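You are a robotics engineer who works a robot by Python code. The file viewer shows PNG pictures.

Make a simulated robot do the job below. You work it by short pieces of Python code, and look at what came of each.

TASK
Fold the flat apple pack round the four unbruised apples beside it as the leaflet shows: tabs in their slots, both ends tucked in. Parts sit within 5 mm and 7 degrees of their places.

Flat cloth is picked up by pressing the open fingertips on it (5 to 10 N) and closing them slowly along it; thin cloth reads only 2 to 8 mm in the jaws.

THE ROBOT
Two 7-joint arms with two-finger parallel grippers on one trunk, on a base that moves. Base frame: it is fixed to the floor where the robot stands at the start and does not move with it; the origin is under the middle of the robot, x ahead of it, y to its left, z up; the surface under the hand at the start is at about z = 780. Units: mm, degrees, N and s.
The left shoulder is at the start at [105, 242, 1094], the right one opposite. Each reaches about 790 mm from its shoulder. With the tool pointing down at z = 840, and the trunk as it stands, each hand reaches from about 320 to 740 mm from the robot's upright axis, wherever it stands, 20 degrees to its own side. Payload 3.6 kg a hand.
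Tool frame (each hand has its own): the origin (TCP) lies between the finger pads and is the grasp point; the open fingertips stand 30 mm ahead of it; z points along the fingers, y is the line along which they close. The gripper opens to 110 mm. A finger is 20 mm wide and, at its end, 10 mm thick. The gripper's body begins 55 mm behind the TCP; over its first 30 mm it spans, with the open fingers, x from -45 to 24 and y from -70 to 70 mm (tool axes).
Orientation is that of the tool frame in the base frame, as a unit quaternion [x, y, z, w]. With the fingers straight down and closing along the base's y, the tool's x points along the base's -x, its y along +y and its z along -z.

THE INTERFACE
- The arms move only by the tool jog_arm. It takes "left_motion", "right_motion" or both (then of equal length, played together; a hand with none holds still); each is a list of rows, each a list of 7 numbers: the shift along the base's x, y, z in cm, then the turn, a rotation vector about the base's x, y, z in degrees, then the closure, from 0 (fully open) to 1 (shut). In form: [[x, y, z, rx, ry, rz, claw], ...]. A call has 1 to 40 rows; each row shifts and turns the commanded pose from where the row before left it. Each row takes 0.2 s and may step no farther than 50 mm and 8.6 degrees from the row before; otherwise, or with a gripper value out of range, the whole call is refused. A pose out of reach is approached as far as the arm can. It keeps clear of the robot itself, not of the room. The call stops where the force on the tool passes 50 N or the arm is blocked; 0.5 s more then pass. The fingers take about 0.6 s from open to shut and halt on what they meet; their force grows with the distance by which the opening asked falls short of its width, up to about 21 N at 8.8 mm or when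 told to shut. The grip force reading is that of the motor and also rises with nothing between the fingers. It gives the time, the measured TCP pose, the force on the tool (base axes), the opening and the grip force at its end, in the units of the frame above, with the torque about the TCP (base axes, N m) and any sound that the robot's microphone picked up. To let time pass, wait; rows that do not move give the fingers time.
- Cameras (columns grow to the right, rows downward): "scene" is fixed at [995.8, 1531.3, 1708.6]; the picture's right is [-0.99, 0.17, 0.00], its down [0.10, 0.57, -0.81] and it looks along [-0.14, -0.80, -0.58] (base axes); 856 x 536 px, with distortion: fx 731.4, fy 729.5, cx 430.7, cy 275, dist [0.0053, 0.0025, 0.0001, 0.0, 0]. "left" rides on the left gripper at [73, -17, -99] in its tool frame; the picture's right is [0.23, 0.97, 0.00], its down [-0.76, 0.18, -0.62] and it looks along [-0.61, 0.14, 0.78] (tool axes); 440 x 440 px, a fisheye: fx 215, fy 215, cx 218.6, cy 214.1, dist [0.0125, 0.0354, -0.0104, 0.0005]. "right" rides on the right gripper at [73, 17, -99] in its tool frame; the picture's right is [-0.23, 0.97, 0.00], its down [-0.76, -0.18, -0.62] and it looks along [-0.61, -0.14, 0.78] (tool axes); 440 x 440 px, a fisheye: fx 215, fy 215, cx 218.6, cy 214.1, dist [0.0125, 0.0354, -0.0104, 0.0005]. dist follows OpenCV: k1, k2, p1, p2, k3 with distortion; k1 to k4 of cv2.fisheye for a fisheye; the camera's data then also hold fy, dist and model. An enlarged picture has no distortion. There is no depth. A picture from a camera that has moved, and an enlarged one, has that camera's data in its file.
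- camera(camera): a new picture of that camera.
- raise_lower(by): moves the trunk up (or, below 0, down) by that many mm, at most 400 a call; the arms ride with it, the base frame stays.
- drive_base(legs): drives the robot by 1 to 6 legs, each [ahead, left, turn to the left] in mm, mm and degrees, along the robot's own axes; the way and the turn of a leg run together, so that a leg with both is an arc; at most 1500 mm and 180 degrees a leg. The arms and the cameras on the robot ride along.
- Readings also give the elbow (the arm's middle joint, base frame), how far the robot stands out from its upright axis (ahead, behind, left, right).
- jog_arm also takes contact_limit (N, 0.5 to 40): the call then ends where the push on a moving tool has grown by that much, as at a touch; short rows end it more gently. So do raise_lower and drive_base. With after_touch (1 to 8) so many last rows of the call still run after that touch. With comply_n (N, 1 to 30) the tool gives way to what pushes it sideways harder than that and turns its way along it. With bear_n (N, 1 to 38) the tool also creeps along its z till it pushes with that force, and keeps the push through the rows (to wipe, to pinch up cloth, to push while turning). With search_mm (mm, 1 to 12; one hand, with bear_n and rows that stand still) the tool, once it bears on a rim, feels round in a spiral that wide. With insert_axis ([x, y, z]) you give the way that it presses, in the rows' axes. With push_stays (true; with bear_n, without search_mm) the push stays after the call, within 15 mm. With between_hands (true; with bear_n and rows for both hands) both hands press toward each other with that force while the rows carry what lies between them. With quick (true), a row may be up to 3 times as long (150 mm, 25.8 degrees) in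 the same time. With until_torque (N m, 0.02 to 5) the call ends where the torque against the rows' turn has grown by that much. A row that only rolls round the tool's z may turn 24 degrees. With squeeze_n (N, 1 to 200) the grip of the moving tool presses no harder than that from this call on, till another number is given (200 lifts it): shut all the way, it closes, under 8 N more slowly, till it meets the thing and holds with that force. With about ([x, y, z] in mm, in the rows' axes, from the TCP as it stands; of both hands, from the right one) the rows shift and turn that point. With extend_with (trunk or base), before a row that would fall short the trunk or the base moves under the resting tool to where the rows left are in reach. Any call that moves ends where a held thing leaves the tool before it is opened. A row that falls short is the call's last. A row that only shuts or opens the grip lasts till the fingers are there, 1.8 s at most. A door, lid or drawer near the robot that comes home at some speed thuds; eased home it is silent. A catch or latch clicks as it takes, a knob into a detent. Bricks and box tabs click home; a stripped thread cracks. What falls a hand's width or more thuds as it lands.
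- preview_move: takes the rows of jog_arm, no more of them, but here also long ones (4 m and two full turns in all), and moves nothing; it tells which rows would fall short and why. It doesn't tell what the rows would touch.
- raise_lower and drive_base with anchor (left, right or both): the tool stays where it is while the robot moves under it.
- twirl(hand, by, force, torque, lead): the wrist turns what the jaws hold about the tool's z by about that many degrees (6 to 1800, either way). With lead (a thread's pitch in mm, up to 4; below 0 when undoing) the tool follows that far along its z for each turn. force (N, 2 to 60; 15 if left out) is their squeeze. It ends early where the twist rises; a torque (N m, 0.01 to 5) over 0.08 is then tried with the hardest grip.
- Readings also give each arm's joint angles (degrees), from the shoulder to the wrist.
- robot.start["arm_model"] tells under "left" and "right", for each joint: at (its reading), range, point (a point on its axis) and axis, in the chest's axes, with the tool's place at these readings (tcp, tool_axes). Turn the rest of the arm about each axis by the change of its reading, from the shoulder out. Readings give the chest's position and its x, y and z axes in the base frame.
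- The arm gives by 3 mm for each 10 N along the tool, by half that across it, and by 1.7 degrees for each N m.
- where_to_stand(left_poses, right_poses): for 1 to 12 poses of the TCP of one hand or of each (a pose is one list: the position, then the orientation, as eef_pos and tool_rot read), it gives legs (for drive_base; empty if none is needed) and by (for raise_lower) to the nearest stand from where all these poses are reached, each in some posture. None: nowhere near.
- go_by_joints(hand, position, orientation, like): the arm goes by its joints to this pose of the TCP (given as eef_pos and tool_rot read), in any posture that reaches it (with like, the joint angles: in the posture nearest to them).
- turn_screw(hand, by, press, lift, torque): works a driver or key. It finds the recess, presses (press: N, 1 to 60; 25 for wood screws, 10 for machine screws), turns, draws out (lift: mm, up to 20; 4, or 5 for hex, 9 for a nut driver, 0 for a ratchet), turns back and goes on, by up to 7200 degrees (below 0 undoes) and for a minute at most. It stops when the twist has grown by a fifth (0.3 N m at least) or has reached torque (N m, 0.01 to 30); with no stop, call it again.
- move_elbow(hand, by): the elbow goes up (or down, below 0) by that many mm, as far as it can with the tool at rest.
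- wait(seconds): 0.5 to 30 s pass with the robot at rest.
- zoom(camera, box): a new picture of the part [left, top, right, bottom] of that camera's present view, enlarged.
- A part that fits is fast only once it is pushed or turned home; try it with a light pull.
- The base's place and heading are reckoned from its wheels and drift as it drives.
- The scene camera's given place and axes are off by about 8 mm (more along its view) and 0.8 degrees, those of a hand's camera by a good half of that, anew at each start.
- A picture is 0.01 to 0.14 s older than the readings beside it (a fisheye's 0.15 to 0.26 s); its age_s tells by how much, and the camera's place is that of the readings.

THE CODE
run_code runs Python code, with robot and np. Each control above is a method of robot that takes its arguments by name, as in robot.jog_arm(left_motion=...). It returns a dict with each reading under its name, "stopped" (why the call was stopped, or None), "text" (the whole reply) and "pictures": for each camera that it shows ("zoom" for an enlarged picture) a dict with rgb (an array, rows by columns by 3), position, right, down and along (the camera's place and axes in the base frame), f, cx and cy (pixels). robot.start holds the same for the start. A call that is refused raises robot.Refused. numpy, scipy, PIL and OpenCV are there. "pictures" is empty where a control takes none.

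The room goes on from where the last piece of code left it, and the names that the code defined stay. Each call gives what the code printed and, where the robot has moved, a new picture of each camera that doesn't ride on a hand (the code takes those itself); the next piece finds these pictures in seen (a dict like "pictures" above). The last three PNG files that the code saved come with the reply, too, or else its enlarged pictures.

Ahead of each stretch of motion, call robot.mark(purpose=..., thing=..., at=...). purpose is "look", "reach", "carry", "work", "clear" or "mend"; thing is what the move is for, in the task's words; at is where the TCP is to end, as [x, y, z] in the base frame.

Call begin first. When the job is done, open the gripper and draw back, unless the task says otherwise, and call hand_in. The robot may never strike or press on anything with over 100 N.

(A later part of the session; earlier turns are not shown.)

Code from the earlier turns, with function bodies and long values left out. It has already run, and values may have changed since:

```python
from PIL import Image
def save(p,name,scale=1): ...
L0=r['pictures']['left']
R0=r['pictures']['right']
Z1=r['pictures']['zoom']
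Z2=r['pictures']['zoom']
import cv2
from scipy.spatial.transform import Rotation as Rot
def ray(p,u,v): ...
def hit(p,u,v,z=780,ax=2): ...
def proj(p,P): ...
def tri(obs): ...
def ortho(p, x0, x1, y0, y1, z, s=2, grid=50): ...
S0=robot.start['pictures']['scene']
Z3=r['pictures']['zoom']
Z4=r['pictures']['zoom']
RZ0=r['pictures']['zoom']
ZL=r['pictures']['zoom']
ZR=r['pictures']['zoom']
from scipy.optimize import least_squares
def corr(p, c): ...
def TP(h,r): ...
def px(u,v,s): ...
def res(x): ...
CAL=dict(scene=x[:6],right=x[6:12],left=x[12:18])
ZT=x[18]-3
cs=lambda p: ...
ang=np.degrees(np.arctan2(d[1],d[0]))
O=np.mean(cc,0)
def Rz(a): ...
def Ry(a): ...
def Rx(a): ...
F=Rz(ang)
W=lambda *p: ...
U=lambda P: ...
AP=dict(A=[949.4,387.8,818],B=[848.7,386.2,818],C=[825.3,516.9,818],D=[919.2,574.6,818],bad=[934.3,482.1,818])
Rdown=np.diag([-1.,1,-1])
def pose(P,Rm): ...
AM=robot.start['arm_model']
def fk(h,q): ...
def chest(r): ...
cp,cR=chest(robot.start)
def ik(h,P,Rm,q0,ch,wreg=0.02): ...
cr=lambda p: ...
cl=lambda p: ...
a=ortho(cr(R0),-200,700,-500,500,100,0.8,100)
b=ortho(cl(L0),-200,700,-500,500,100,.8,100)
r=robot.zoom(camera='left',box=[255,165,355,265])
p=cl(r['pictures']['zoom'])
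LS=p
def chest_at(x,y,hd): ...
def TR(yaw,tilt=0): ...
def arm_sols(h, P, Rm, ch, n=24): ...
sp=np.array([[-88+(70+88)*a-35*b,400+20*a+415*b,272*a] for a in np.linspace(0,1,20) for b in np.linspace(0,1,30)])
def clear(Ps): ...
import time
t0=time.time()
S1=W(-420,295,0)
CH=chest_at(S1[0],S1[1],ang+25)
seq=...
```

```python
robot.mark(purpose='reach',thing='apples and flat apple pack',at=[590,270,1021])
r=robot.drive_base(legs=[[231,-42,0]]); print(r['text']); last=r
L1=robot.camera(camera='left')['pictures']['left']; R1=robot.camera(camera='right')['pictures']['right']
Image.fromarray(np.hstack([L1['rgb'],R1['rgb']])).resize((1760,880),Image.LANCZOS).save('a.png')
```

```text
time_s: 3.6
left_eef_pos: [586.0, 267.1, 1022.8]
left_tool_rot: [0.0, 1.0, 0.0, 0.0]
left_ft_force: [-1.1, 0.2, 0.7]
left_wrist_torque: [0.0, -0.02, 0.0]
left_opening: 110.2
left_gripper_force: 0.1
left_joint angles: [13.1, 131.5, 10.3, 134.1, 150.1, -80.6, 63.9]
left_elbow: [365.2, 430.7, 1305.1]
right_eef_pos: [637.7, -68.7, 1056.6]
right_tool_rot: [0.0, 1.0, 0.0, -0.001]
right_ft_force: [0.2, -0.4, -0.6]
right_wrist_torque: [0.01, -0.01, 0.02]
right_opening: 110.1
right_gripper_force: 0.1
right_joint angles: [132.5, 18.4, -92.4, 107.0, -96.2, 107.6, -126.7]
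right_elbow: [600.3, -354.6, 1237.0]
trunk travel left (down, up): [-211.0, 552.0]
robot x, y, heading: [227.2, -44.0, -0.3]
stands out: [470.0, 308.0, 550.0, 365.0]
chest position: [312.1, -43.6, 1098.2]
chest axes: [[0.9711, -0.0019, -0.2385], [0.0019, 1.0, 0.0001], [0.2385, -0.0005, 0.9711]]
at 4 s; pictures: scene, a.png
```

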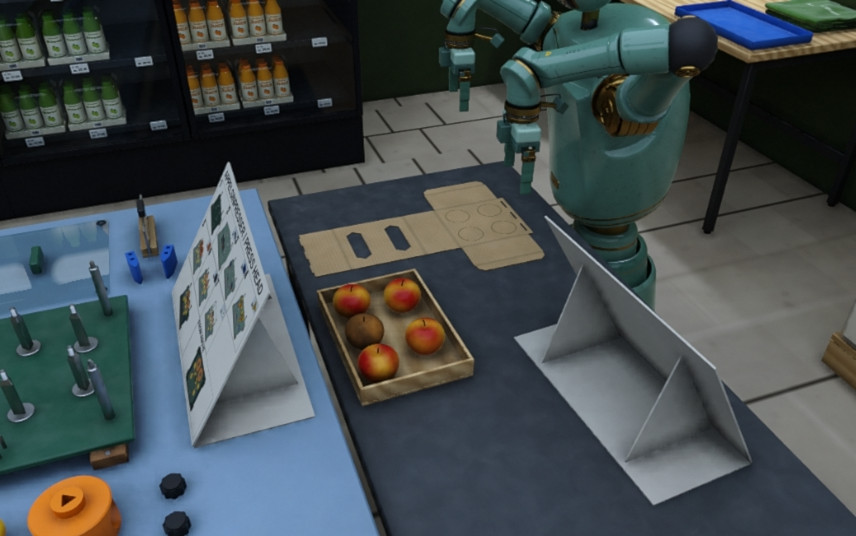

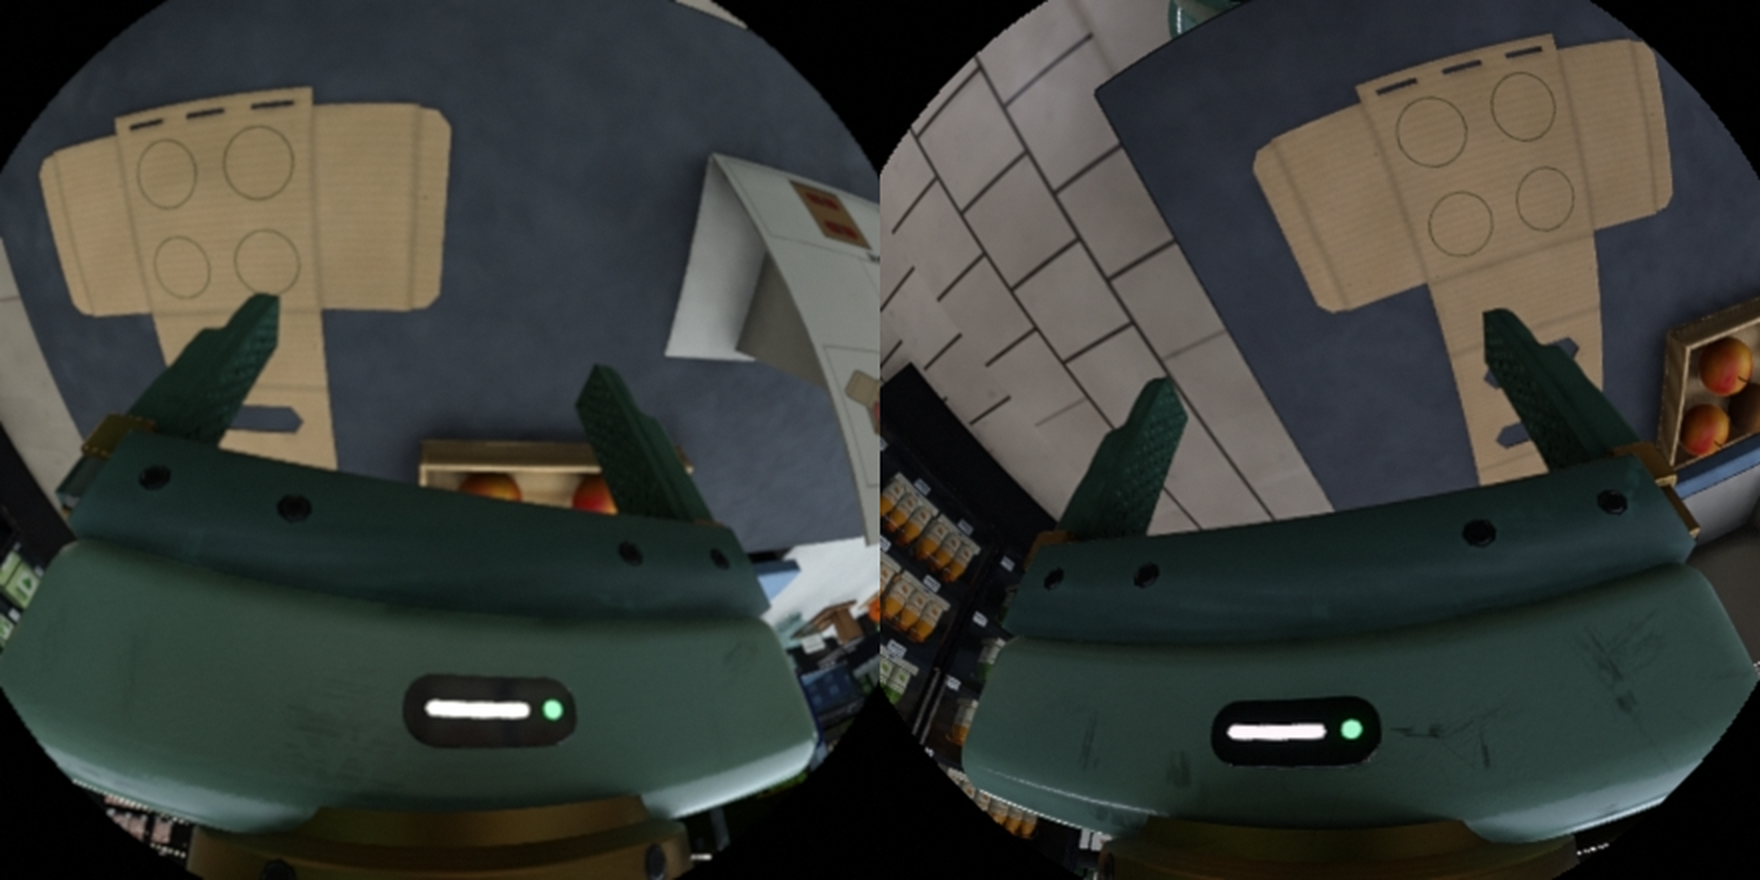

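```python
def zoom(c,box): return robot.zoom(camera=c,box=list(map(float,box)))['pictures']['zoom']
LZ1=zoom('left',[15,20,235,240]); RZ1=zoom('right',[180,10,410,240])
LF=[zoom('left',[105,130,165,190]),zoom('left',[270,165,330,225])]
RF=[zoom('right',[115,170,175,230]),zoom('right',[280,140,340,200])]
Image.fromarray(np.hstack([LZ1['rgb'],RZ1['rgb']])).resize((1760,880),Image.LANCZOS).save('a.png')
im=np.vstack([np.hstack([p['rgb'] for p in LF]),np.hstack([p['rgb'] for p in RF])]); im=(255*(im/255.)**.6).astype(np.uint8)
Image.fromarray(im).resize((1320,1320),Image.LANCZOS).save('b.png')
SL=zoom('scene',[470,135,570,198]); SR=zoom('scene',[410,60,510,123])
Image.fromarray(np.vstack([SL['rgb'],SR['rgb']])).save('c.png')
print(LZ1['f'],RZ1['f'],LF[0]['f'],SL['rgb'].shape)
```

```text
190.3 183.5 1235.8 (537, 856, 3)
at 4 s; pictures: a.png, b.png, c.png
```

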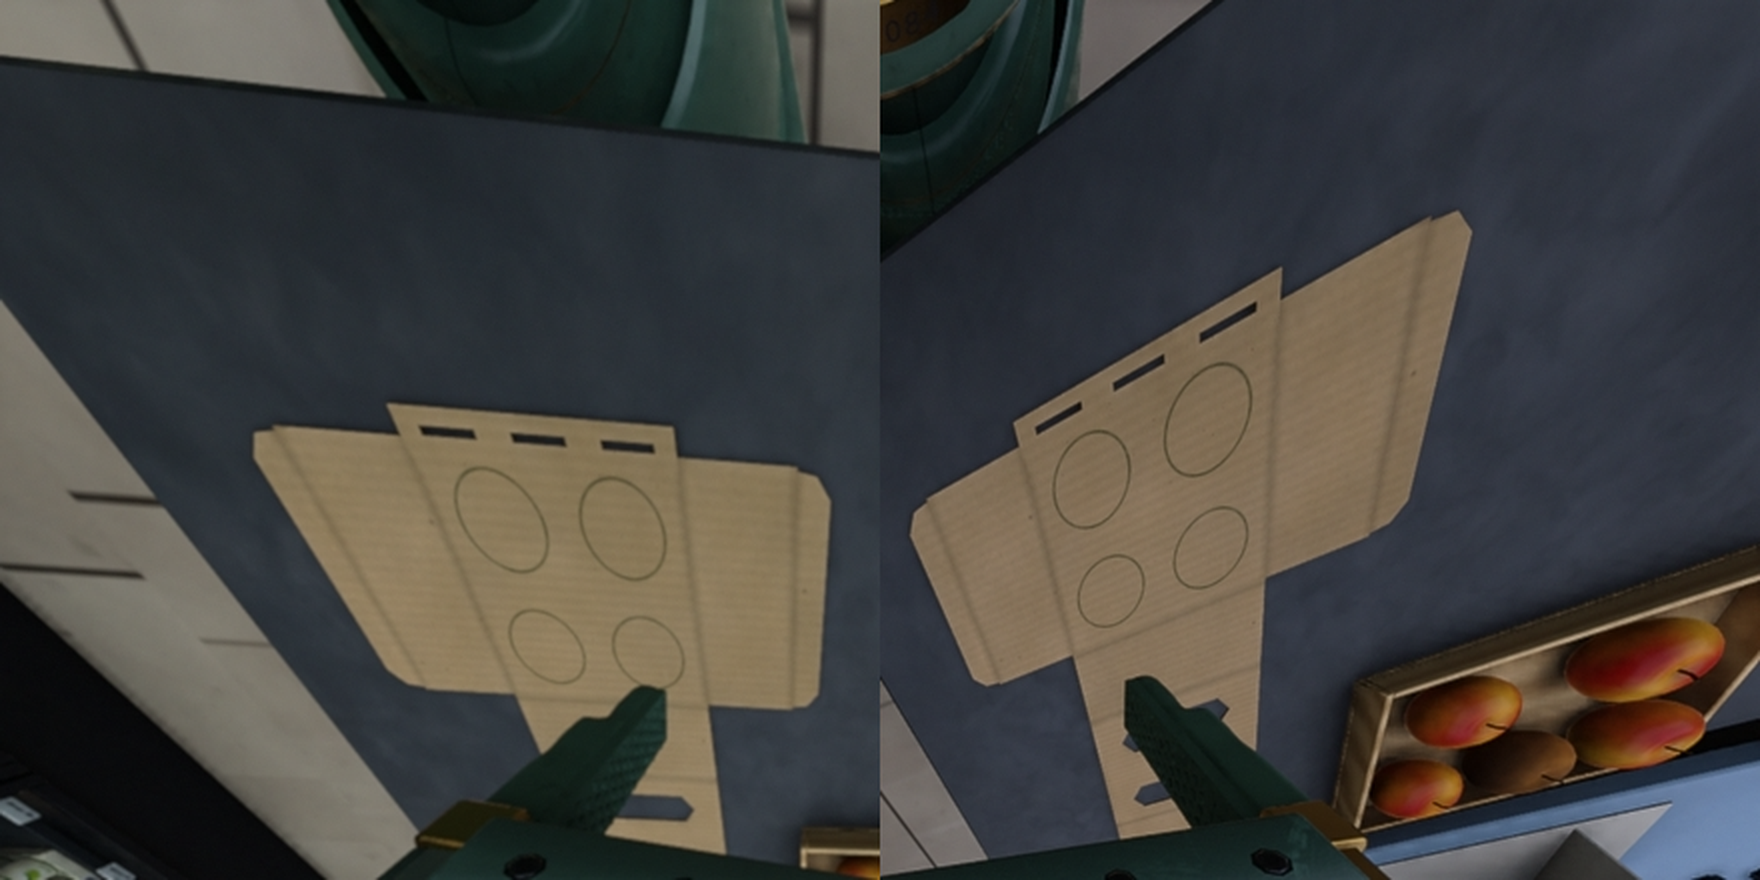

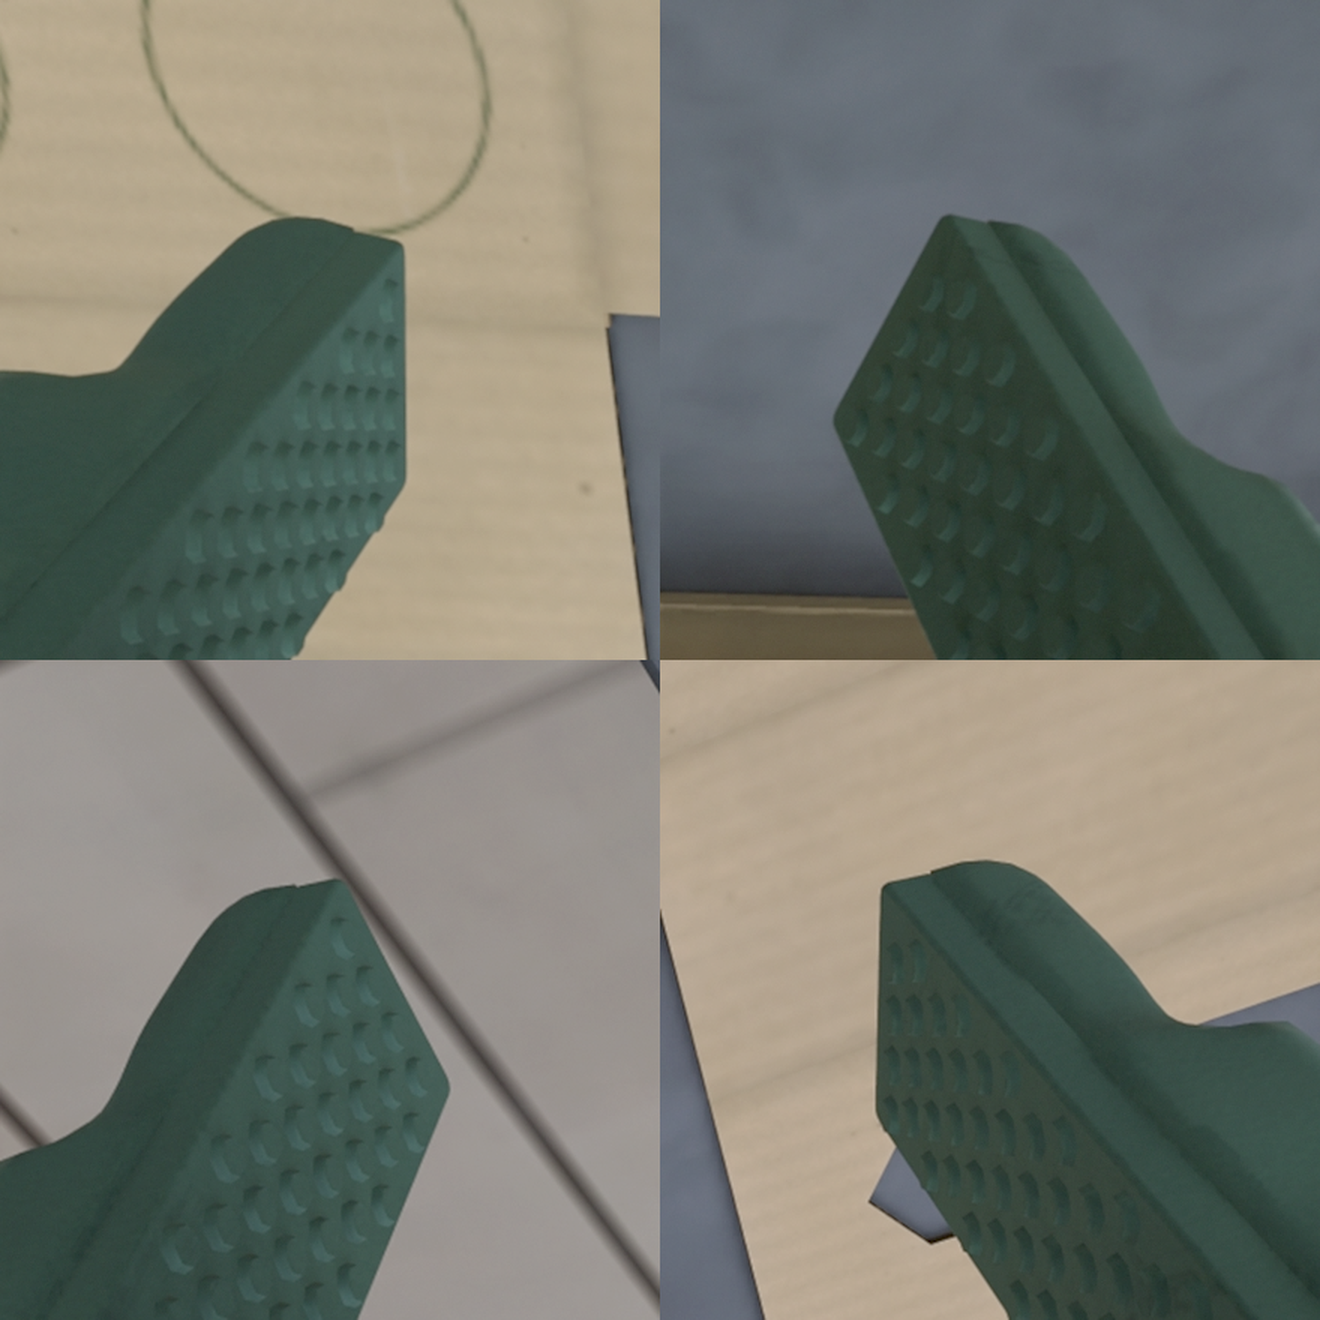

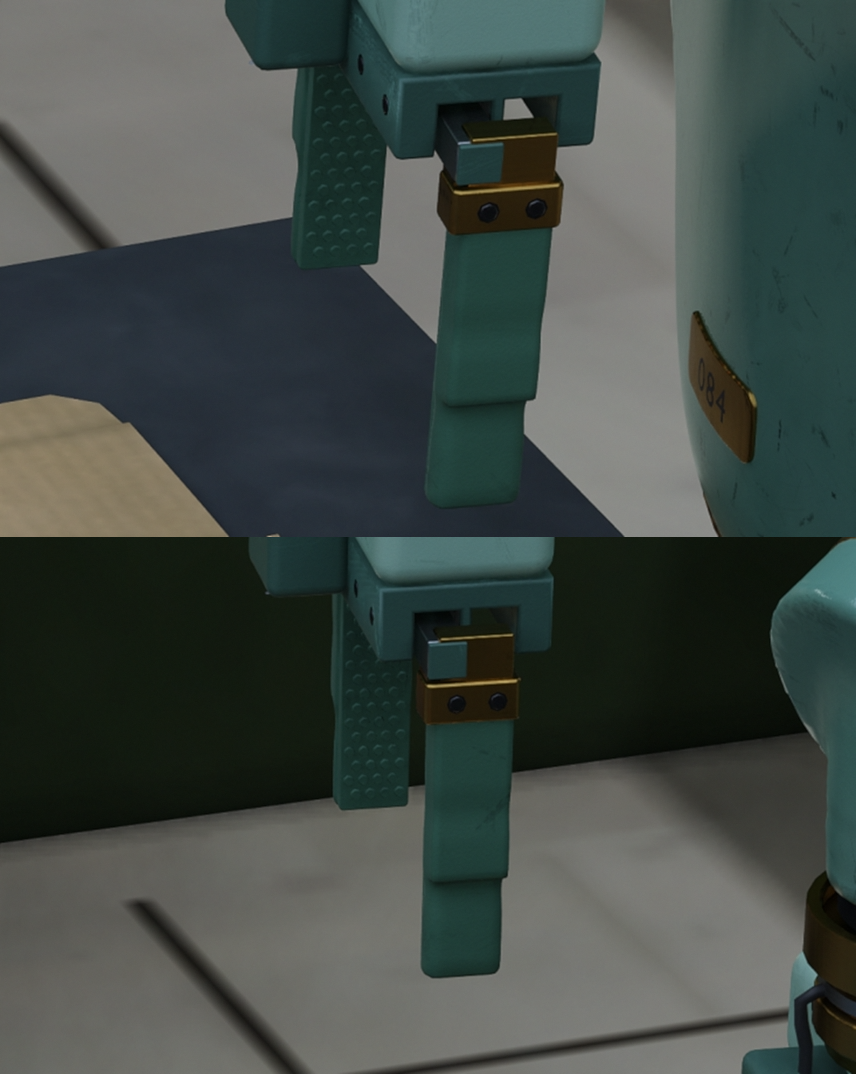

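```python
from scipy.ndimage import map_coordinates, gaussian_filter1d
MP=dict(un=-98,hw=87.1,eu=83.7,vt=188.9,c=42.1,rc=29.3,s0=-89.8,s1=-85.1,w1a=190.8,w1b=226.6,w2a=283.2,w2b=319.1,ut=424.2)
MK=list(MP)
# name: (axis, sign, key, from, to, inward direction)
LINES=[(0,1,'un',-80,80,1)]
for sg in (1,-1):
    LINES+=[(1,sg,'hw',100,410,-sg),(1,sg,'vt',-60,60,-sg)]
    for sv in (1,-1): LINES.append((0,sg,'eu',95*sv,158*sv,-sg))
LINES+=[(0,1,'w1a',-40,40,-1),(0,1,'w1b',-40,40,1),(0,1,'w2a',-40,40,-1),(0,1,'w2b',-40,40,1)]
for v0 in (-56,0,56): LINES+=[(0,1,'ut',v0-10,v0+10,-1)]
def extract(p,pc,rng=6):
    im=p['rgb'].astype(float); red=im[...,0]; H,Wd=red.shape; out=[]
    ts=np.arange(-rng-2,rng+2.01,.1)
    def prof(P,n):
        Q=P[None]+ts[:,None]*n[None]; uv=proj(pc,O+Q@F.T)
        if ((O+F@P-pc['position'])@pc['along'])<0 or uv.min()<1 or uv[:,0].max()>Wd-2 or uv[:,1].max()>H-2: return None,None,None
        return uv,map_coordinates(red,[uv[:,1],uv[:,0]],order=1),np.stack([map_coordinates(im[...,k],[uv[:,1],uv[:,0]],order=1) for k in range(3)],1)
    for li,(ax,sg,k,a,b,inw) in enumerate(LINES):
        for t in np.linspace(a,b,max(3,int(abs(b-a)/12))):
            P=np.array([0,0,3.]);P[ax]=sg*MP[k];P[1-ax]=t;n=np.zeros(3);n[ax]=inw
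            uv,pr,col=prof(P,n)
            if uv is None: continue
            hi=pr[-15:].mean(); lo=pr[:15].mean()
            if hi<100 or lo>85 or (col[:,1]>1.5*col[:,0]+4).mean()>.05: continue
            i=np.where(pr<(hi+lo)/2)[0][-1]
            if i>len(ts)-15: continue
            out.append(('l',li,*(uv[i]+uv[i+1])/2))
    for ci,(su,sv) in enumerate(((1,1),(1,-1),(-1,1),(-1,-1))):
        for th in np.linspace(0,2*np.pi,24,endpoint=False):
            n=np.array([np.cos(th),np.sin(th),0]);P=np.array([su*MP['c'],sv*MP['c'],3])+n*MP['rc']
            uv,pr,col=prof(P,n)
            if uv is None or pr.min()<55: continue
            g=gaussian_filter1d(pr,6); i=g.argmin()
            if 10<i<len(ts)-10 and np.median(pr)-g[i]>8: out.append(('c',(su,sv),*uv[i]))
    return out
def rays(p,uv):
    fx=p['f']; fy=p.get('fy',fx); x=(uv[:,0]-p['cx'])/fx; y=(uv[:,1]-p['cy'])/fy
    if p.get('model')=='fisheye':
        rd=np.hypot(x,y); k=p['dist']; th=rd.copy()
        for i in range(6): th-=(th*(1+k[0]*th**2+k[1]*th**4+k[2]*th**6+k[3]*th**8)-rd)/(1+3*k[0]*th**2+5*k[1]*th**4+7*k[2]*th**6+9*k[3]*th**8)
        d=np.stack([x/rd*np.sin(th),y/rd*np.sin(th),np.cos(th)],1)
    else: d=np.stack([x,y,np.ones_like(x)],1)
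    return d@np.stack([p['right'],p['down'],p['along']])
OBS=[]  # camera, picture, reading id, stand, edges
def addobs(c,p,rid,stand=1,rng=6):
    e=extract(p,corr(p,CAL[c]),rng); OBS.append((c,p,rid,stand,e)); return len(e)
LZ2=[zoom('left',b) for b in ([15,35,130,165],[115,35,232,165])]; RZ2=[zoom('right',b) for b in ([182,35,310,165],[275,10,402,140])]
print([addobs('scene',p,None) for p in (Z2,Z3,Z4)],addobs('right',RZ0,'r0',0),addobs('left',L0,'l0',0),[addobs('left',p,'l1',1,8) for p in [L1]+LZ2],[addobs('right',p,'r1',1,8) for p in [R1]+RZ2])
RD={'l0':TP('left',robot.start),'r0':TP('right',robot.start),'l1':TP('left',last),'r1':TP('right',last)}
FIX=[('scene',ZL,'l0',[0,-55.1,30],px(547,612,1.7),1.),('scene',ZR,'r0',[0,-55.1,30],px(549,662,1.7),1.),('scene',SL,'l1',[0,-55.1,30],(339,266),1.2),('scene',SR,'r1',[0,-55.1,30],(374,808-537),1.2),
 ('left',LF[0],'l1',[9.7,-55.1,29.7],px(404,243,1.5),2.5),('left',LF[0],'l1',[-9.7,-55.1,29.7],px(405,483,1.5),2.5),('left',LF[1],'l1',[9.7,55.1,29.7],px(945-660,214,1.5),2.5),('left',LF[1],'l1',[-9.7,55.1,29.7],px(832-660,420,1.5),2.5),
 ('right',RF[0],'r1',[9.7,-55.1,29.7],px(342,879-660,1.5),2.5),('right',RF[0],'r1',[-9.7,-55.1,29.7],px(450,1087-660,1.5),2.5),('right',RF[1],'r1',[9.7,55.1,29.7],px(881-660,885-660,1.5),2.5),('right',RF[1],'r1',[-9.7,55.1,29.7],px(876-660,1113-660,1.5),2.5)]
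ZPRI=[781,5]
def BA():
    global O,F,ang,ZT
    rids=list(RD)
    pre=[]
    for c,p,rid,stand,e in OBS:
        uv=np.array([a[2:4] for a in e]); isl=np.array([a[0]=='l' for a in e])
        ax=np.array([LINES[a[1]][0] if a[0]=='l' else 0 for a in e]); sg=np.array([LINES[a[1]][1] if a[0]=='l' else 0 for a in e]); ki=np.array([MK.index(LINES[a[1]][2]) if a[0]=='l' else 0 for a in e]); inw=np.array([LINES[a[1]][5] if a[0]=='l' else 0 for a in e]); cs_=np.array([a[1] if a[0]=='c' else (0,0) for a in e])
        pre.append((uv,isl,ax,sg,ki,inw,cs_))
    nm=len(MK)
    def f(x):
        C=dict(scene=x[0:6],right=x[6:12],left=x[12:18]); o=x[18:21]; Fm=Rz(x[21]); dr=x[22:25]; m=x[25:25+nm]; N=x[25+nm:25+nm+6*len(rids)].reshape(-1,6); bias=x[25+nm+6*len(rids):]
        out=[x[0:6]/[7,7,10,.6,.6,.6],x[6:12]/[3,3,4,.35,.35,.35],x[12:18]/[3,3,4,.35,.35,.35],[(o[2]-ZPRI[0])/ZPRI[1]],dr/[4,4,.4],(N/[.6,.6,.6,.07,.07,.07]).ravel(),(m-m0)/3,bias/.5]
        def T(rid):
            if rid is None: return np.eye(3),np.zeros(3)
            n=N[rids.index(rid)]; Rn=cv2.Rodrigues(np.radians(n[3:]))[0]; P=RD[rid][0]; t=P-Rn@P+n[:3]
            if rid[1:]=='0': Rd=Rz(dr[2]); return Rd@Rn,Rd@t+[dr[0],dr[1],0]
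            return Rn,t
        for c,p,rid,Pt,uv,sg in FIX:
            P=RD[rid][0]+RD[rid][1]@Pt
            if c=='scene': Rn,t=T(rid); P=Rn@P+t
            out.append((proj(corr(p,C[c]),P)[0]-uv)/sg)
        for j,((c,p,rid,stand,e),(uv,isl,ax,sg,ki,inw,cs_)) in enumerate(zip(OBS,pre)):
            pc=corr(p,C[c]); Rn,t=T(rid); d=rays(pc,uv)@Rn.T; oo=Rn@pc['position']+t
            Q=(oo+d*((o[2]-oo[2])/d[:,2])[:,None]-o)@Fm
            rl=Q[np.arange(len(Q)),ax]-sg*m[ki]+inw*bias[j]; rc=np.linalg.norm(Q[:,:2]-cs_*m[MK.index('c')],axis=1)-m[MK.index('rc')]
            rr=np.where(isl,rl,rc)/.4; out.append(rr/(1+(rr/2)**2)**.25)
        return np.concatenate(out)
    m0=np.array([MP[k] for k in MK])
    x0=np.concatenate([CAL['scene'],CAL['right'],CAL['left'],O+[0,0,3],[ang],np.zeros(3),m0,np.zeros(6*len(rids)),np.zeros(len(OBS))])
    s=least_squares(f,x0,x_scale='jac',max_nfev=30); x=s.x; sd=np.sqrt(np.diag(np.linalg.inv(s.jac.T@s.jac)))
    CAL.update(scene=x[:6],right=x[6:12],left=x[12:18]); O=x[18:21]-[0,0,3]; ZT=O[2]; ang=x[21]; F=Rz(ang)
    for k,v in zip(MK,x[25:25+nm]): MP[k]=v
    with np.printoptions(precision=2):
        print('cost',s.cost,len(s.fun)); print(CAL); print('O',O,ang,'sd',sd[18:22],'drift',x[22:25]); print({k:round(float(v),2) for k,v in MP.items()}); print(x[25+nm:25+nm+6*len(rids)].reshape(-1,6)); print(sd[:18])
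BA()
```

```text
[164, 76, 71] 126 38 [171, 128, 91] [184, 95, 116]
cost 1089.6600781839136 1354
{'scene': array([ 6.97,  2.41, 15.47, -0.22,  0.27, -0.03]), 'right': array([-2.08,  1.86,  2.8 ,  0.37,  0.23, -0.08]), 'left': array([-1.6 ,  3.7 ,  4.37, -0.03,  0.29, -0.27])}
O [609.92  85.44 780.92] 9.997522473135696 sd [0.45 0.45 0.54 0.08] drift [-2.42 -0.21  0.02]
{'un': -96.68, 'hw': 86.21, 'eu': 83.05, 'vt': 187.02, 'c': 41.68, 'rc': 28.59, 's0': -89.8, 's1': -85.1, 'w1a': 188.89, 'w1b': 224.07, 'w2a': 280.33, 'w2b': 315.75, 'ut': 420.0}
[[ 0.03  0.33  1.13 -0.06  0.02  0.05]
 [-0.09 -0.34 -0.44  0.05  0.07 -0.04]
 [ 0.56 -0.8   0.28  0.06 -0.02 -0.02]
 [-0.45  0.83 -0.95 -0.02 -0.05  0.03]]
[2.3  0.81 2.48 0.02 0.07 0.05 0.25 0.22 0.26 0.06 0.07 0.07 0.24 0.24 0.28 0.07 0.07 0.07]
at 4 s; pictures: 040_zoom.png, 041_zoom.png, 042_zoom.png
```

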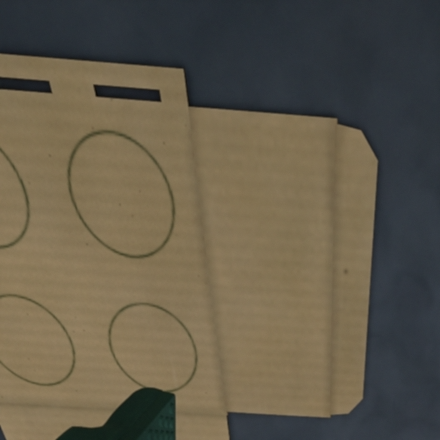

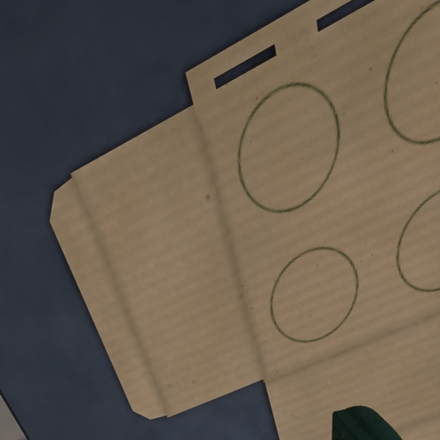

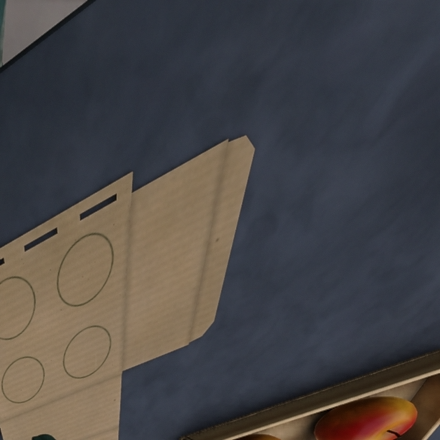

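```python
def reextract(rng=2.5):
    for i,(c,p,rid,stand,e) in enumerate(OBS): OBS[i]=(c,p,rid,stand,extract(p,corr(p,CAL[c]),rng+(2 if stand==0 else 0)))
reextract(); print([len(o[4]) for o in OBS]); BA()
RA=zoom('right',[385,145,440,240]); 
def circ(p,P,r,n=60):
    d=P-p['position']; D=np.linalg.norm(d); d/=D; a=np.cross(d,[0,0,1.]); a/=np.linalg.norm(a); b=np.cross(d,a); th=np.linspace(0,2*np.pi,n)
    return proj(p,P+r*(np.cos(th)[:,None]*a+np.sin(th)[:,None]*b))
for n,(u,v,w,hh) in dict(A=(410,223,201,190),B=(680,191,197,190),C=(802,410,211,203),D=(553,555,221,212),bad=(478,382,210,195)).items():
    P=hit(cs(Z1),*px(u,v,1.5),ZT+39); d=(P-cs(Z1)['position'])@cs(Z1)['along']; AP[n]=P; print(n,U(P),w/1.5*d/Z1['f'],hh/1.5*d/Z1['f'])
print([U(hit(cs(Z1),*px(u,v,1.5),ZT+40)) for u,v in ((460,697),(1064,533),(749,47),(225,165))])
print([U(hit(cs(Z1),*px(u,v,1.5),ZT+40)) for u,v in ((471,680),(1042,526),(742,56),(243,170))])
for n,a,b in (('A',(406,169),(1424,809)),('B',(679,138),(1487,724)),('C',(801,353),(1676,671)),('D',(551,499),(1665,748))):
    X,e=tri([(cs(Z1),*px(*a,1.5)),(cr(RZ1),*px(b[0]-880,b[1],2))]); print('stem foot',n,U(X),e)
save(RA,'a.png',2)
print('stand',U(hit(cl(L1),*px(712,153,2),ZT+3)),U(tri([(cl(L1),*px(866,541,2)),(cs(S0),546,217)])[0]))
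CH=chest(last); print('shoulders',[U(CH[0]+CH[1]@np.array(AM[h]['point'][1])) for h in AM])
```

```text
[164, 76, 74, 126, 38, 158, 130, 94, 189, 97, 120]
cost 271.76523062804665 1360
{'scene': array([ 7.72,  2.61, 15.16, -0.22,  0.25, -0.04]), 'right': array([-2.18,  1.76,  2.6 ,  0.32,  0.26, -0.07]), 'left': array([-1.67,  3.74,  4.48, -0.02,  0.31, -0.29])}
O [610.02  85.46 780.94] 10.032714239289751 sd [0.45 0.45 0.54 0.08] drift [-2.41 -0.56  0.04]
{'un': -96.94, 'hw': 86.22, 'eu': 83.08, 'vt': 187.12, 'c': 41.72, 'rc': 28.62, 's0': -89.8, 's1': -85.1, 'w1a': 188.85, 'w1b': 224.16, 'w2a': 280.28, 'w2b': 315.64, 'ut': 419.97}
[[ 0.11  0.25  1.06 -0.02 -0.    0.04]
 [-0.16 -0.26 -0.55  0.03  0.07 -0.03]
 [ 0.61 -0.53  0.38  0.02  0.   -0.01]
 [-0.49  0.57 -0.88  0.   -0.05  0.03]]
[2.3  0.81 2.48 0.02 0.07 0.05 0.25 0.22 0.27 0.06 0.07 0.07 0.24 0.24 0.28 0.07 0.07 0.07]
A [377.1 241.2  39. ] 73.16356633836087 69.15959007108738
B [278.7 256.4  39. ] 72.51259471724907 69.9360050572453
C [278.  387.6  39. ] 72.29772805533416 69.55658196792814
D [379.2 428.2  39. ] 72.38262316868573 69.4349145328569
bad [378.3 335.6  39. ] 72.56906618948123 67.38556146166114
[array([425.7, 481.8,  40. ]), array([218.1, 476.4,  40. ]), array([225.4, 179.8,  40. ]), array([432.8, 185.3,  40. ])]
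[array([420.4, 475.7,  40. ]), array([223.6, 470.7,  40. ]), array([229.8, 184.5,  40. ]), array([427.2, 190.6,  40. ])]
stem foot A [379.7 232.   61.3] [5.531406646101412, 5.531406646101539]
stem foot B [278.4 253.9  61.8] [0.5649326728341881, 0.5649326728344248]
stem foot C [277.9 384.1  61.8] [0.7977750046664148, 0.7977750046662976]
stem foot D [379.7 426.5  62.9] [1.3202098495896788, 1.3202098495899282]
stand [-86.9 396.7   3. ] [ 62.6 405.6 261. ]
shoulders [array([-254.8,  159.3,  312.9]), array([-339.9, -316.5,  312.7])]
at 4 s; pictures: a.png
```

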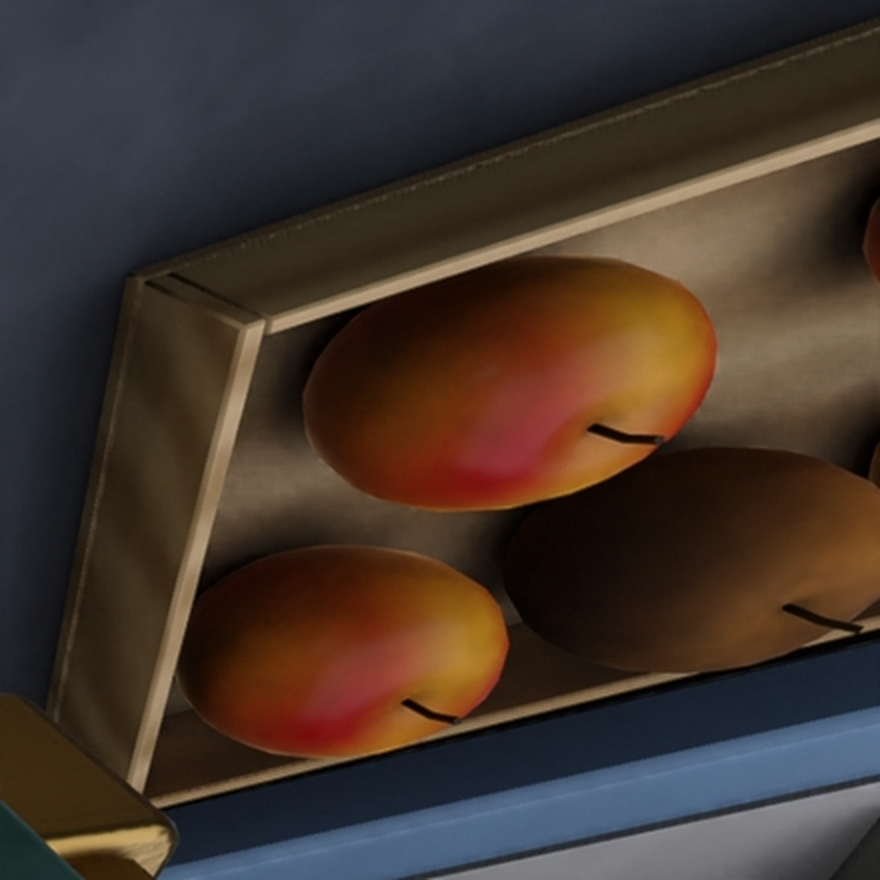

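```python
p=zoom('left',[385,130,440,280]); Image.fromarray(p['rgb'][::-1,::-1]).resize((880,880),Image.LANCZOS).save('a.png')
APU=dict(A=np.array([377.3,239,37]),B=np.array([278.5,254,37]),C=np.array([278,385,37.]),D=np.array([379.4,426,37]))
FL_=Rz(180)
def TRf(yaw,tilt=0,roll=0): return F@Rz(yaw)@Ry(-tilt)@Rx(roll)@Rdown@FL_
seq=(('Apre',W(APU['A'])-TRf(45,27)[:,2]*110,TRf(45,27)),('A',W(APU['A'])-TRf(45,27)[:,2]*20,TRf(45,27)),('FR',W(42,-42,35)-TRf(45,27)[:,2]*20,TRf(45,27)),('D',W(APU['D'])-TRf(40,33)[:,2]*22,TRf(40,33)),('FL',W(42,42,35)-TRf(45,33)[:,2]*22,TRf(45,33)),('C',W(APU['C'])-TRf(105,25)[:,2]*22,TRf(105,25)),('NR',W(-42,-42,35)-TRf(135,25)[:,2]*22,TRf(135,25)),('C0',W(APU['C'])-TRf(45,3)[:,2]*22,TRf(45,3)),('NR0',W(-42,-42,35)-TRf(45,3)[:,2]*22,TRf(45,3)),('B',W(APU['B'])-TRf(0,-10)[:,2]*22,TRf(0,-10)),('NL',W(-42,42,35)-TRf(-45,-10)[:,2]*22,TRf(-45,-10)))
def ik_el(h,P,Rm,q0,ch,j3):
    cp,cR=ch; Pt=cR.T@(P-cp); Rt=cR.T@Rm; rg=np.array(AM[h]['range'])
    def f(q):
        t,R2,_=fk(h,q); return np.concatenate([t-Pt,3*np.degrees(Rot.from_matrix(R2@Rt.T).as_rotvec()),[.05*(q[2]-j3)]])
    s=least_squares(f,np.clip(q0,rg[:,0]+3.1,rg[:,1]-3.1),bounds=(rg[:,0]+3,rg[:,1]-3),max_nfev=100)
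    return s.x,np.linalg.norm(s.fun[:6]),fk(h,s.x)[2]@cR.T+cp
for n,P,Rm in seq:
    for j3 in (-70,-100,-130):
        q,e,Ps=ik_el('left',P,Rm,np.array([90,50,j3,70,100,-70,-30.]),CH,j3); print(n,q.round(0),round(e,1),U(Ps[3]).round(0),round(clear(Ps))-12,round(np.linalg.norm(Ps[5]-Ps[1])))
```

```text
Apre [  92.   38.  -70.   66.   87. -113.  -65.] 0.0 [ 30. 283. 271.] 128 536
Apre [ 108.   39. -100.   66.   99.  -97.  -66.] 0.0 [ 31. 287. 327.] 137 536
Apre [ 123.   34. -130.   66.  112.  -80.  -70.] 0.0 [ 31. 266. 383.] 181 536
A [ 87.  33. -70.  48.  75. -94. -81.] 0.0 [ 34. 258. 242.] 148 572
A [  99.   34. -100.   48.   92.  -82.  -80.] 0.0 [ 41. 260. 283.] 151 572
A [ 110.   30. -130.   48.  110.  -69.  -82.] 0.0 [ 47. 243. 323.] 174 572
FR [  85.   17.  -90.  117.  130. -161.   42.] 0.0 [ 42. 172. 215.] 232 365
FR [  96.   16. -100.  117.  119. -137.   28.] 0.0 [ 55. 165. 265.] 241 365
FR [ 127.    1. -130.  117.  112.  -85.    9.] 0.0 [ 32.  93. 421.] 339 365
D [  86.   46.  -70.   37.   73.  -71. -113.] 0.0 [  5. 323. 250.] 78 587
D [  96.   47. -100.   37.   90.  -62. -112.] 0.0 [ 10. 323. 277.] 79 587
D [ 106.   44. -130.   37.  109.  -53. -114.] 0.0 [ 18. 313. 303.] 87 587
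FL [  89.   30.  -97.  129.  128. -161.   44.] 0.0 [ 38. 238. 236.] 167 310
FL [  92.   29. -100.  129.  123. -154.   40.] 0.0 [ 42. 236. 249.] 170 310
FL [ 122.   16. -130.  129.  106. -102.   20.] 0.0 [ 48. 169. 393.] 267 310
C [  87.   44.  -70.   43.   93. -119.  -27.] 0.0 [ 13. 310. 252.] 98 579
C [  99.   44. -100.   43.  109. -107.  -29.] 0.0 [ 18. 312. 286.] 99 579
C [ 109.   41. -130.   43.  126.  -95.  -34.] 0.0 [ 26. 299. 318.] 113 579
NR [  76.   18.  -76.  110.  159. -161.  130.] 0.0 [ 26. 179. 175.] 222 392
NR [  98.   19. -100.  110.  140. -116.   96.] 0.0 [ 56. 178. 278.] 230 392
NR [ 126.    6. -130.  110.  147.  -76.   66.] 0.0 [ 39. 116. 413.] 320 392
C0 [  87.   55.  -70.   48.  109. -104. -100.] 0.0 [-18. 359. 264.] 43 572
C0 [ 101.   55. -100.   48.  123.  -93. -105.] 0.0 [-15. 360. 297.] 45 572
C0 [ 113.   52. -130.   48.  138.  -82. -111.] 0.0 [ -6. 349. 330.] 59 572
NR0 [  67.   24.  -70.  132.  132. -157.   39.] 0.0 [  2. 215. 143.] 183 300
NR0 [  99.   26. -100.  132.  111. -105.   14.] 0.0 [ 51. 219. 283.] 190 300
NR0 [ 132.   11. -130.  132.  106.  -59.    1.] 0.0 [ 31. 149. 441.] 307 300
B [  90.   38.  -70.   41.  119. -122. -126.] 0.0 [ 28. 284. 259.] 126 582
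B [ 100.   39. -100.   41.  135. -109. -133.] 0.0 [ 31. 285. 292.] 127 582
B [ 110.   35. -130.   41.  153.  -97. -142.] 0.0 [ 37. 272. 324.] 144 582
NL [  70.   40.  -70.  134.  135. -144.  -68.] 0.0 [ -8. 298. 179.] 104 287
NL [  98.   42. -100.  134.  120. -107.  -88.] 0.0 [ 24. 300. 284.] 116 287
NL [ 126.   31. -130.  134.  115.  -73. -102.] 0.0 [ 30. 253. 403.] 204 287
at 4 s; pictures: a.png
```

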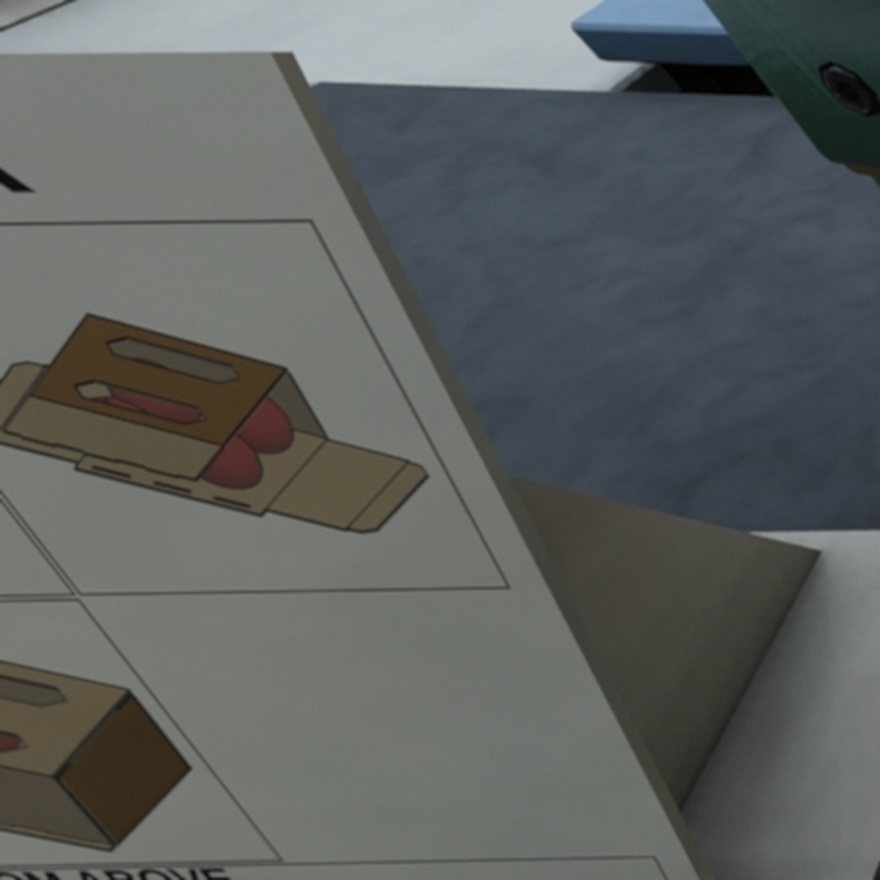

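```python
sp=np.array([[-87+(62.6+87)*a-35*b,396+9*a+415*b,263*a] for a in np.linspace(0,1,30) for b in np.linspace(0,1,40)])
def simj(h,qa,qb,ch):
    for t in np.linspace(0,1,11):
        q=qa+(qb-qa)*t; tc,Rm,Ps=fk(h,q); Ps=Ps@ch[1].T+ch[0]; tc=ch[0]+ch[1]@tc
        print(round(t,1),'tcp',U(tc).round(0),'z',(F.T@ch[1]@Rm[:,2]).round(1),'el',U(Ps[3]).round(0),'wr',U(Ps[5]).round(0),round(clear(Ps)),round(np.linalg.norm(sp-U(tc),axis=1).min()))
qa=np.array(last['left_joint angles'])
Rm=TRf(45,27); P=W(APU['A'])-Rm[:,2]*60+[0,0,60]
for j3 in (-105,-120):
    qb,e,Ps=ik_el('left',P,Rm,np.array([90,50,j3,70,100,-70,-30.]),CH,j3); print(qb,e); simj('left',qa,qb,CH)
```

```text
[ 111.6   37.4 -105.    58.6  102.2  -93.7  -72.9] 3.1206690093586363e-12
0.0 tcp [  7. 183. 242.] z [ 0.  0. -1.] el [-184.  380.  523.] wr [  7. 182. 432.] 278 224
0.1 tcp [ 49. 231. 251.] z [ 0.1 -0.1 -1. ] el [-206.  419.  481.] wr [ 27. 253. 438.] 232 173
0.2 tcp [ 82. 278. 240.] z [ 0.2 -0.2 -1. ] el [-214.  447.  430.] wr [ 45. 317. 422.] 182 130
0.3 tcp [110. 311. 210.] z [ 0.2 -0.3 -0.9] el [-206.  462.  378.] wr [ 65. 363. 388.] 130 115
0.4 tcp [139. 325. 169.] z [ 0.2 -0.3 -0.9] el [-184.  464.  331.] wr [ 94. 384. 344.] 81 138
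0.5 tcp [171. 317. 126.] z [ 0.2 -0.3 -0.9] el [-150.  454.  294.] wr [130. 380. 301.] 37 183
0.6 tcp [204. 295.  91.] z [ 0.2 -0.3 -0.9] el [-107.  433.  271.] wr [171. 353. 268.] 25 234
0.7 tcp [239. 267.  69.] z [ 0.1 -0.2 -1. ] el [-63. 402. 265.] wr [211. 310. 252.] 42 283
0.8 tcp [276. 242.  68.] z [ 0.2 -0.1 -1. ] el [-21. 365. 276.] wr [247. 259. 255.] 69 325
0.9 tcp [316. 226.  93.] z [ 0.2  0.1 -1. ] el [ 13. 322. 303.] wr [277. 207. 278.] 104 353
1.0 tcp [358. 220. 151.] z [ 0.3  0.3 -0.9] el [ 34. 277. 342.] wr [297. 159. 320.] 152 366
[ 118.3   35.2 -120.    58.6  109.4  -85.7  -74.9] 1.0957651627176914e-11
0.0 tcp [  7. 183. 242.] z [ 0.  0. -1.] el [-184.  380.  523.] wr [  7. 182. 432.] 278 224
0.1 tcp [ 47. 231. 247.] z [ 0.1 -0.1 -1. ] el [-207.  421.  479.] wr [ 27. 257. 435.] 227 173
0.2 tcp [ 78. 275. 232.] z [ 0.2 -0.2 -1. ] el [-215.  449.  427.] wr [ 45. 323. 412.] 172 132
0.3 tcp [106. 303. 197.] z [ 0.2 -0.3 -0.9] el [-207.  463.  373.] wr [ 66. 366. 371.] 114 123
0.4 tcp [134. 308. 151.] z [ 0.2 -0.4 -0.9] el [-182.  464.  325.] wr [ 96. 383. 322.] 61 151
0.5 tcp [164. 292. 106.] z [ 0.2 -0.4 -0.9] el [-144.  451.  289.] wr [134. 371. 276.] 21 199
0.6 tcp [196. 264.  70.] z [ 0.1 -0.4 -0.9] el [-99. 428. 270.] wr [174. 337. 244.] 27 252
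0.7 tcp [229. 236.  49.] z [ 0.1 -0.3 -1. ] el [-54. 396. 270.] wr [214. 291. 230.] 49 301
0.8 tcp [267. 216.  50.] z [ 0.1 -0.1 -1. ] el [-13. 357. 288.] wr [248. 242. 238.] 76 338
0.9 tcp [311. 212.  81.] z [ 0.2  0.1 -1. ] el [ 18. 314. 321.] wr [277. 196. 267.] 117 361
1.0 tcp [358. 220. 151.] z [ 0.3  0.3 -0.9] el [ 34. 269. 367.] wr [297. 159. 320.] 173 366
at 4 s; pictures: none, as the robot has not moved
```

```python
def evalj(h,qa,qb,ch):
    T=[];c=[];dr=[]
    for t in np.linspace(0,1,15):
        q=qa+(qb-qa)*t; tc,Rm,Ps=fk(h,q); Ps=Ps@ch[1].T+ch[0]; tc=ch[0]+ch[1]@tc; T.append(U(tc)); c.append(min(clear(Ps),np.linalg.norm(sp-U(tc),axis=1).min()-20,np.linalg.norm(sp-U((tc+Ps[5])/2),axis=1).min()-50))
    T=np.array(T); return min(c),np.linalg.norm(np.diff(T,axis=0),axis=1).sum(),T[:,2].min()
out=[]
for u in (120,200,280):
  for v in (100,160):
    for w in (260,320):
      for j3 in (-70,-85,-100):
        Rm=TRf(45,27); qb,e,Ps=ik_el('left',W(u,v,w),Rm,np.array([120,40,j3,90,100,-70,-30.]),CH,j3)
        if e>1: continue
        c,l,zm=evalj('left',qa,qb,CH); out.append((round(c),round(l+np.linalg.norm(np.array([358,220,151])-[u,v,w])),round(zm),u,v,w,qb.round(0)))
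for o in sorted(out,key=lambda a:-a[0]): print(o)
```

```text
(106, 612, 222, 120, 100, 320, array([ 129.,   44.,  -87.,  113.,  161., -159.,    9.]))
(106, 612, 222, 120, 100, 320, array([ 129.,   44.,  -87.,  113.,  161., -159.,    9.]))
(105, 584, 193, 120, 100, 260, array([ 116.,   46.,  -81.,  119.,  155., -161.,   15.]))
(105, 581, 193, 120, 100, 260, array([ 119.,   46.,  -85.,  119.,  149., -154.,    8.]))
(105, 612, 221, 120, 100, 320, array([ 140.,   43., -100.,  113.,  149., -139.,   -8.]))
(104, 576, 193, 120, 100, 260, array([ 132.,   45., -100.,  119.,  139., -134.,   -7.]))
(101, 573, 226, 120, 160, 320, array([ 129.,   54.,  -86.,  117.,  161., -161.,    3.]))
(101, 573, 226, 120, 160, 320, array([ 129.,   54.,  -86.,  117.,  161., -161.,    3.]))
(100, 540, 199, 120, 160, 260, array([ 114.,   56.,  -78.,  123.,  152., -161.,    6.]))
(100, 574, 223, 120, 160, 320, array([ 141.,   54., -100.,  117.,  149., -142.,  -13.]))
(99, 536, 198, 120, 160, 260, array([ 120.,   57.,  -85.,  123.,  145., -151.,   -2.]))
(98, 535, 195, 120, 160, 260, array([ 132.,   57., -100.,  123.,  137., -135.,  -13.]))
(78, 643, 205, 200, 100, 320, array([ 134.,   39., -100.,   95.,  138., -134.,  -24.]))
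(77, 596, 178, 200, 100, 260, array([ 127.,   41., -100.,  101.,  129., -129.,  -23.]))
(76, 645, 209, 200, 100, 320, array([ 121.,   39.,  -81.,   95.,  150., -161.,   -4.]))
(76, 644, 208, 200, 100, 320, array([ 124.,   39.,  -85.,   95.,  145., -153.,  -10.]))
(75, 599, 180, 200, 100, 260, array([ 116.,   41.,  -85.,  101.,  134., -145.,  -13.]))
(74, 604, 182, 200, 100, 260, array([ 109.,   40.,  -75.,  101.,  142., -161.,   -2.]))
(72, 597, 217, 200, 160, 320, array([ 119.,   48.,  -79.,   99.,  147., -161.,  -11.]))
(71, 596, 215, 200, 160, 320, array([ 124.,   48.,  -85.,   99.,  142., -151.,  -18.]))
(71, 598, 209, 200, 160, 320, array([ 135.,   48., -100.,   99.,  136., -135.,  -30.]))
(69, 550, 192, 200, 160, 260, array([ 105.,   49.,  -70.,  104.,  139., -161.,   -9.]))
(69, 546, 182, 200, 160, 260, array([ 128.,   50., -100.,  104.,  126., -128.,  -30.]))
(68, 546, 187, 200, 160, 260, array([ 116.,   51.,  -85.,  104.,  130., -142.,  -22.]))
(53, 716, 189, 280, 100, 320, array([ 121.,   31.,  -85.,   72.,  126., -141.,  -36.]))
(52, 656, 162, 280, 100, 260, array([ 114.,   33.,  -85.,   78.,  119., -134.,  -36.]))
(52, 653, 155, 280, 100, 260, array([ 123.,   33., -100.,   78.,  121., -121.,  -42.]))
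(52, 715, 181, 280, 100, 320, array([ 129.,   30., -100.,   72.,  128., -127.,  -43.]))
(51, 720, 196, 280, 100, 320, array([ 112.,   29.,  -70.,   72.,  130., -159.,  -24.]))
(50, 662, 169, 280, 100, 260, array([ 105.,   32.,  -70.,   78.,  119., -150.,  -28.]))
(48, 660, 206, 280, 160, 320, array([ 112.,   37.,  -70.,   76.,  127., -155.,  -32.]))
(48, 661, 187, 280, 160, 320, array([ 130.,   39., -100.,   76.,  125., -126.,  -48.]))
(47, 592, 162, 280, 160, 260, array([ 124.,   42., -100.,   82.,  118., -120.,  -47.]))
(46, 658, 197, 280, 160, 320, array([ 121.,   39.,  -85.,   76.,  124., -139.,  -42.]))
(45, 594, 180, 280, 160, 260, array([ 105.,   40.,  -70.,   82.,  117., -145.,  -36.]))
(44, 591, 172, 280, 160, 260, array([ 114.,   42.,  -85.,   82.,  117., -132.,  -42.]))
at 4 s; pictures: none, as the robot has not moved
```

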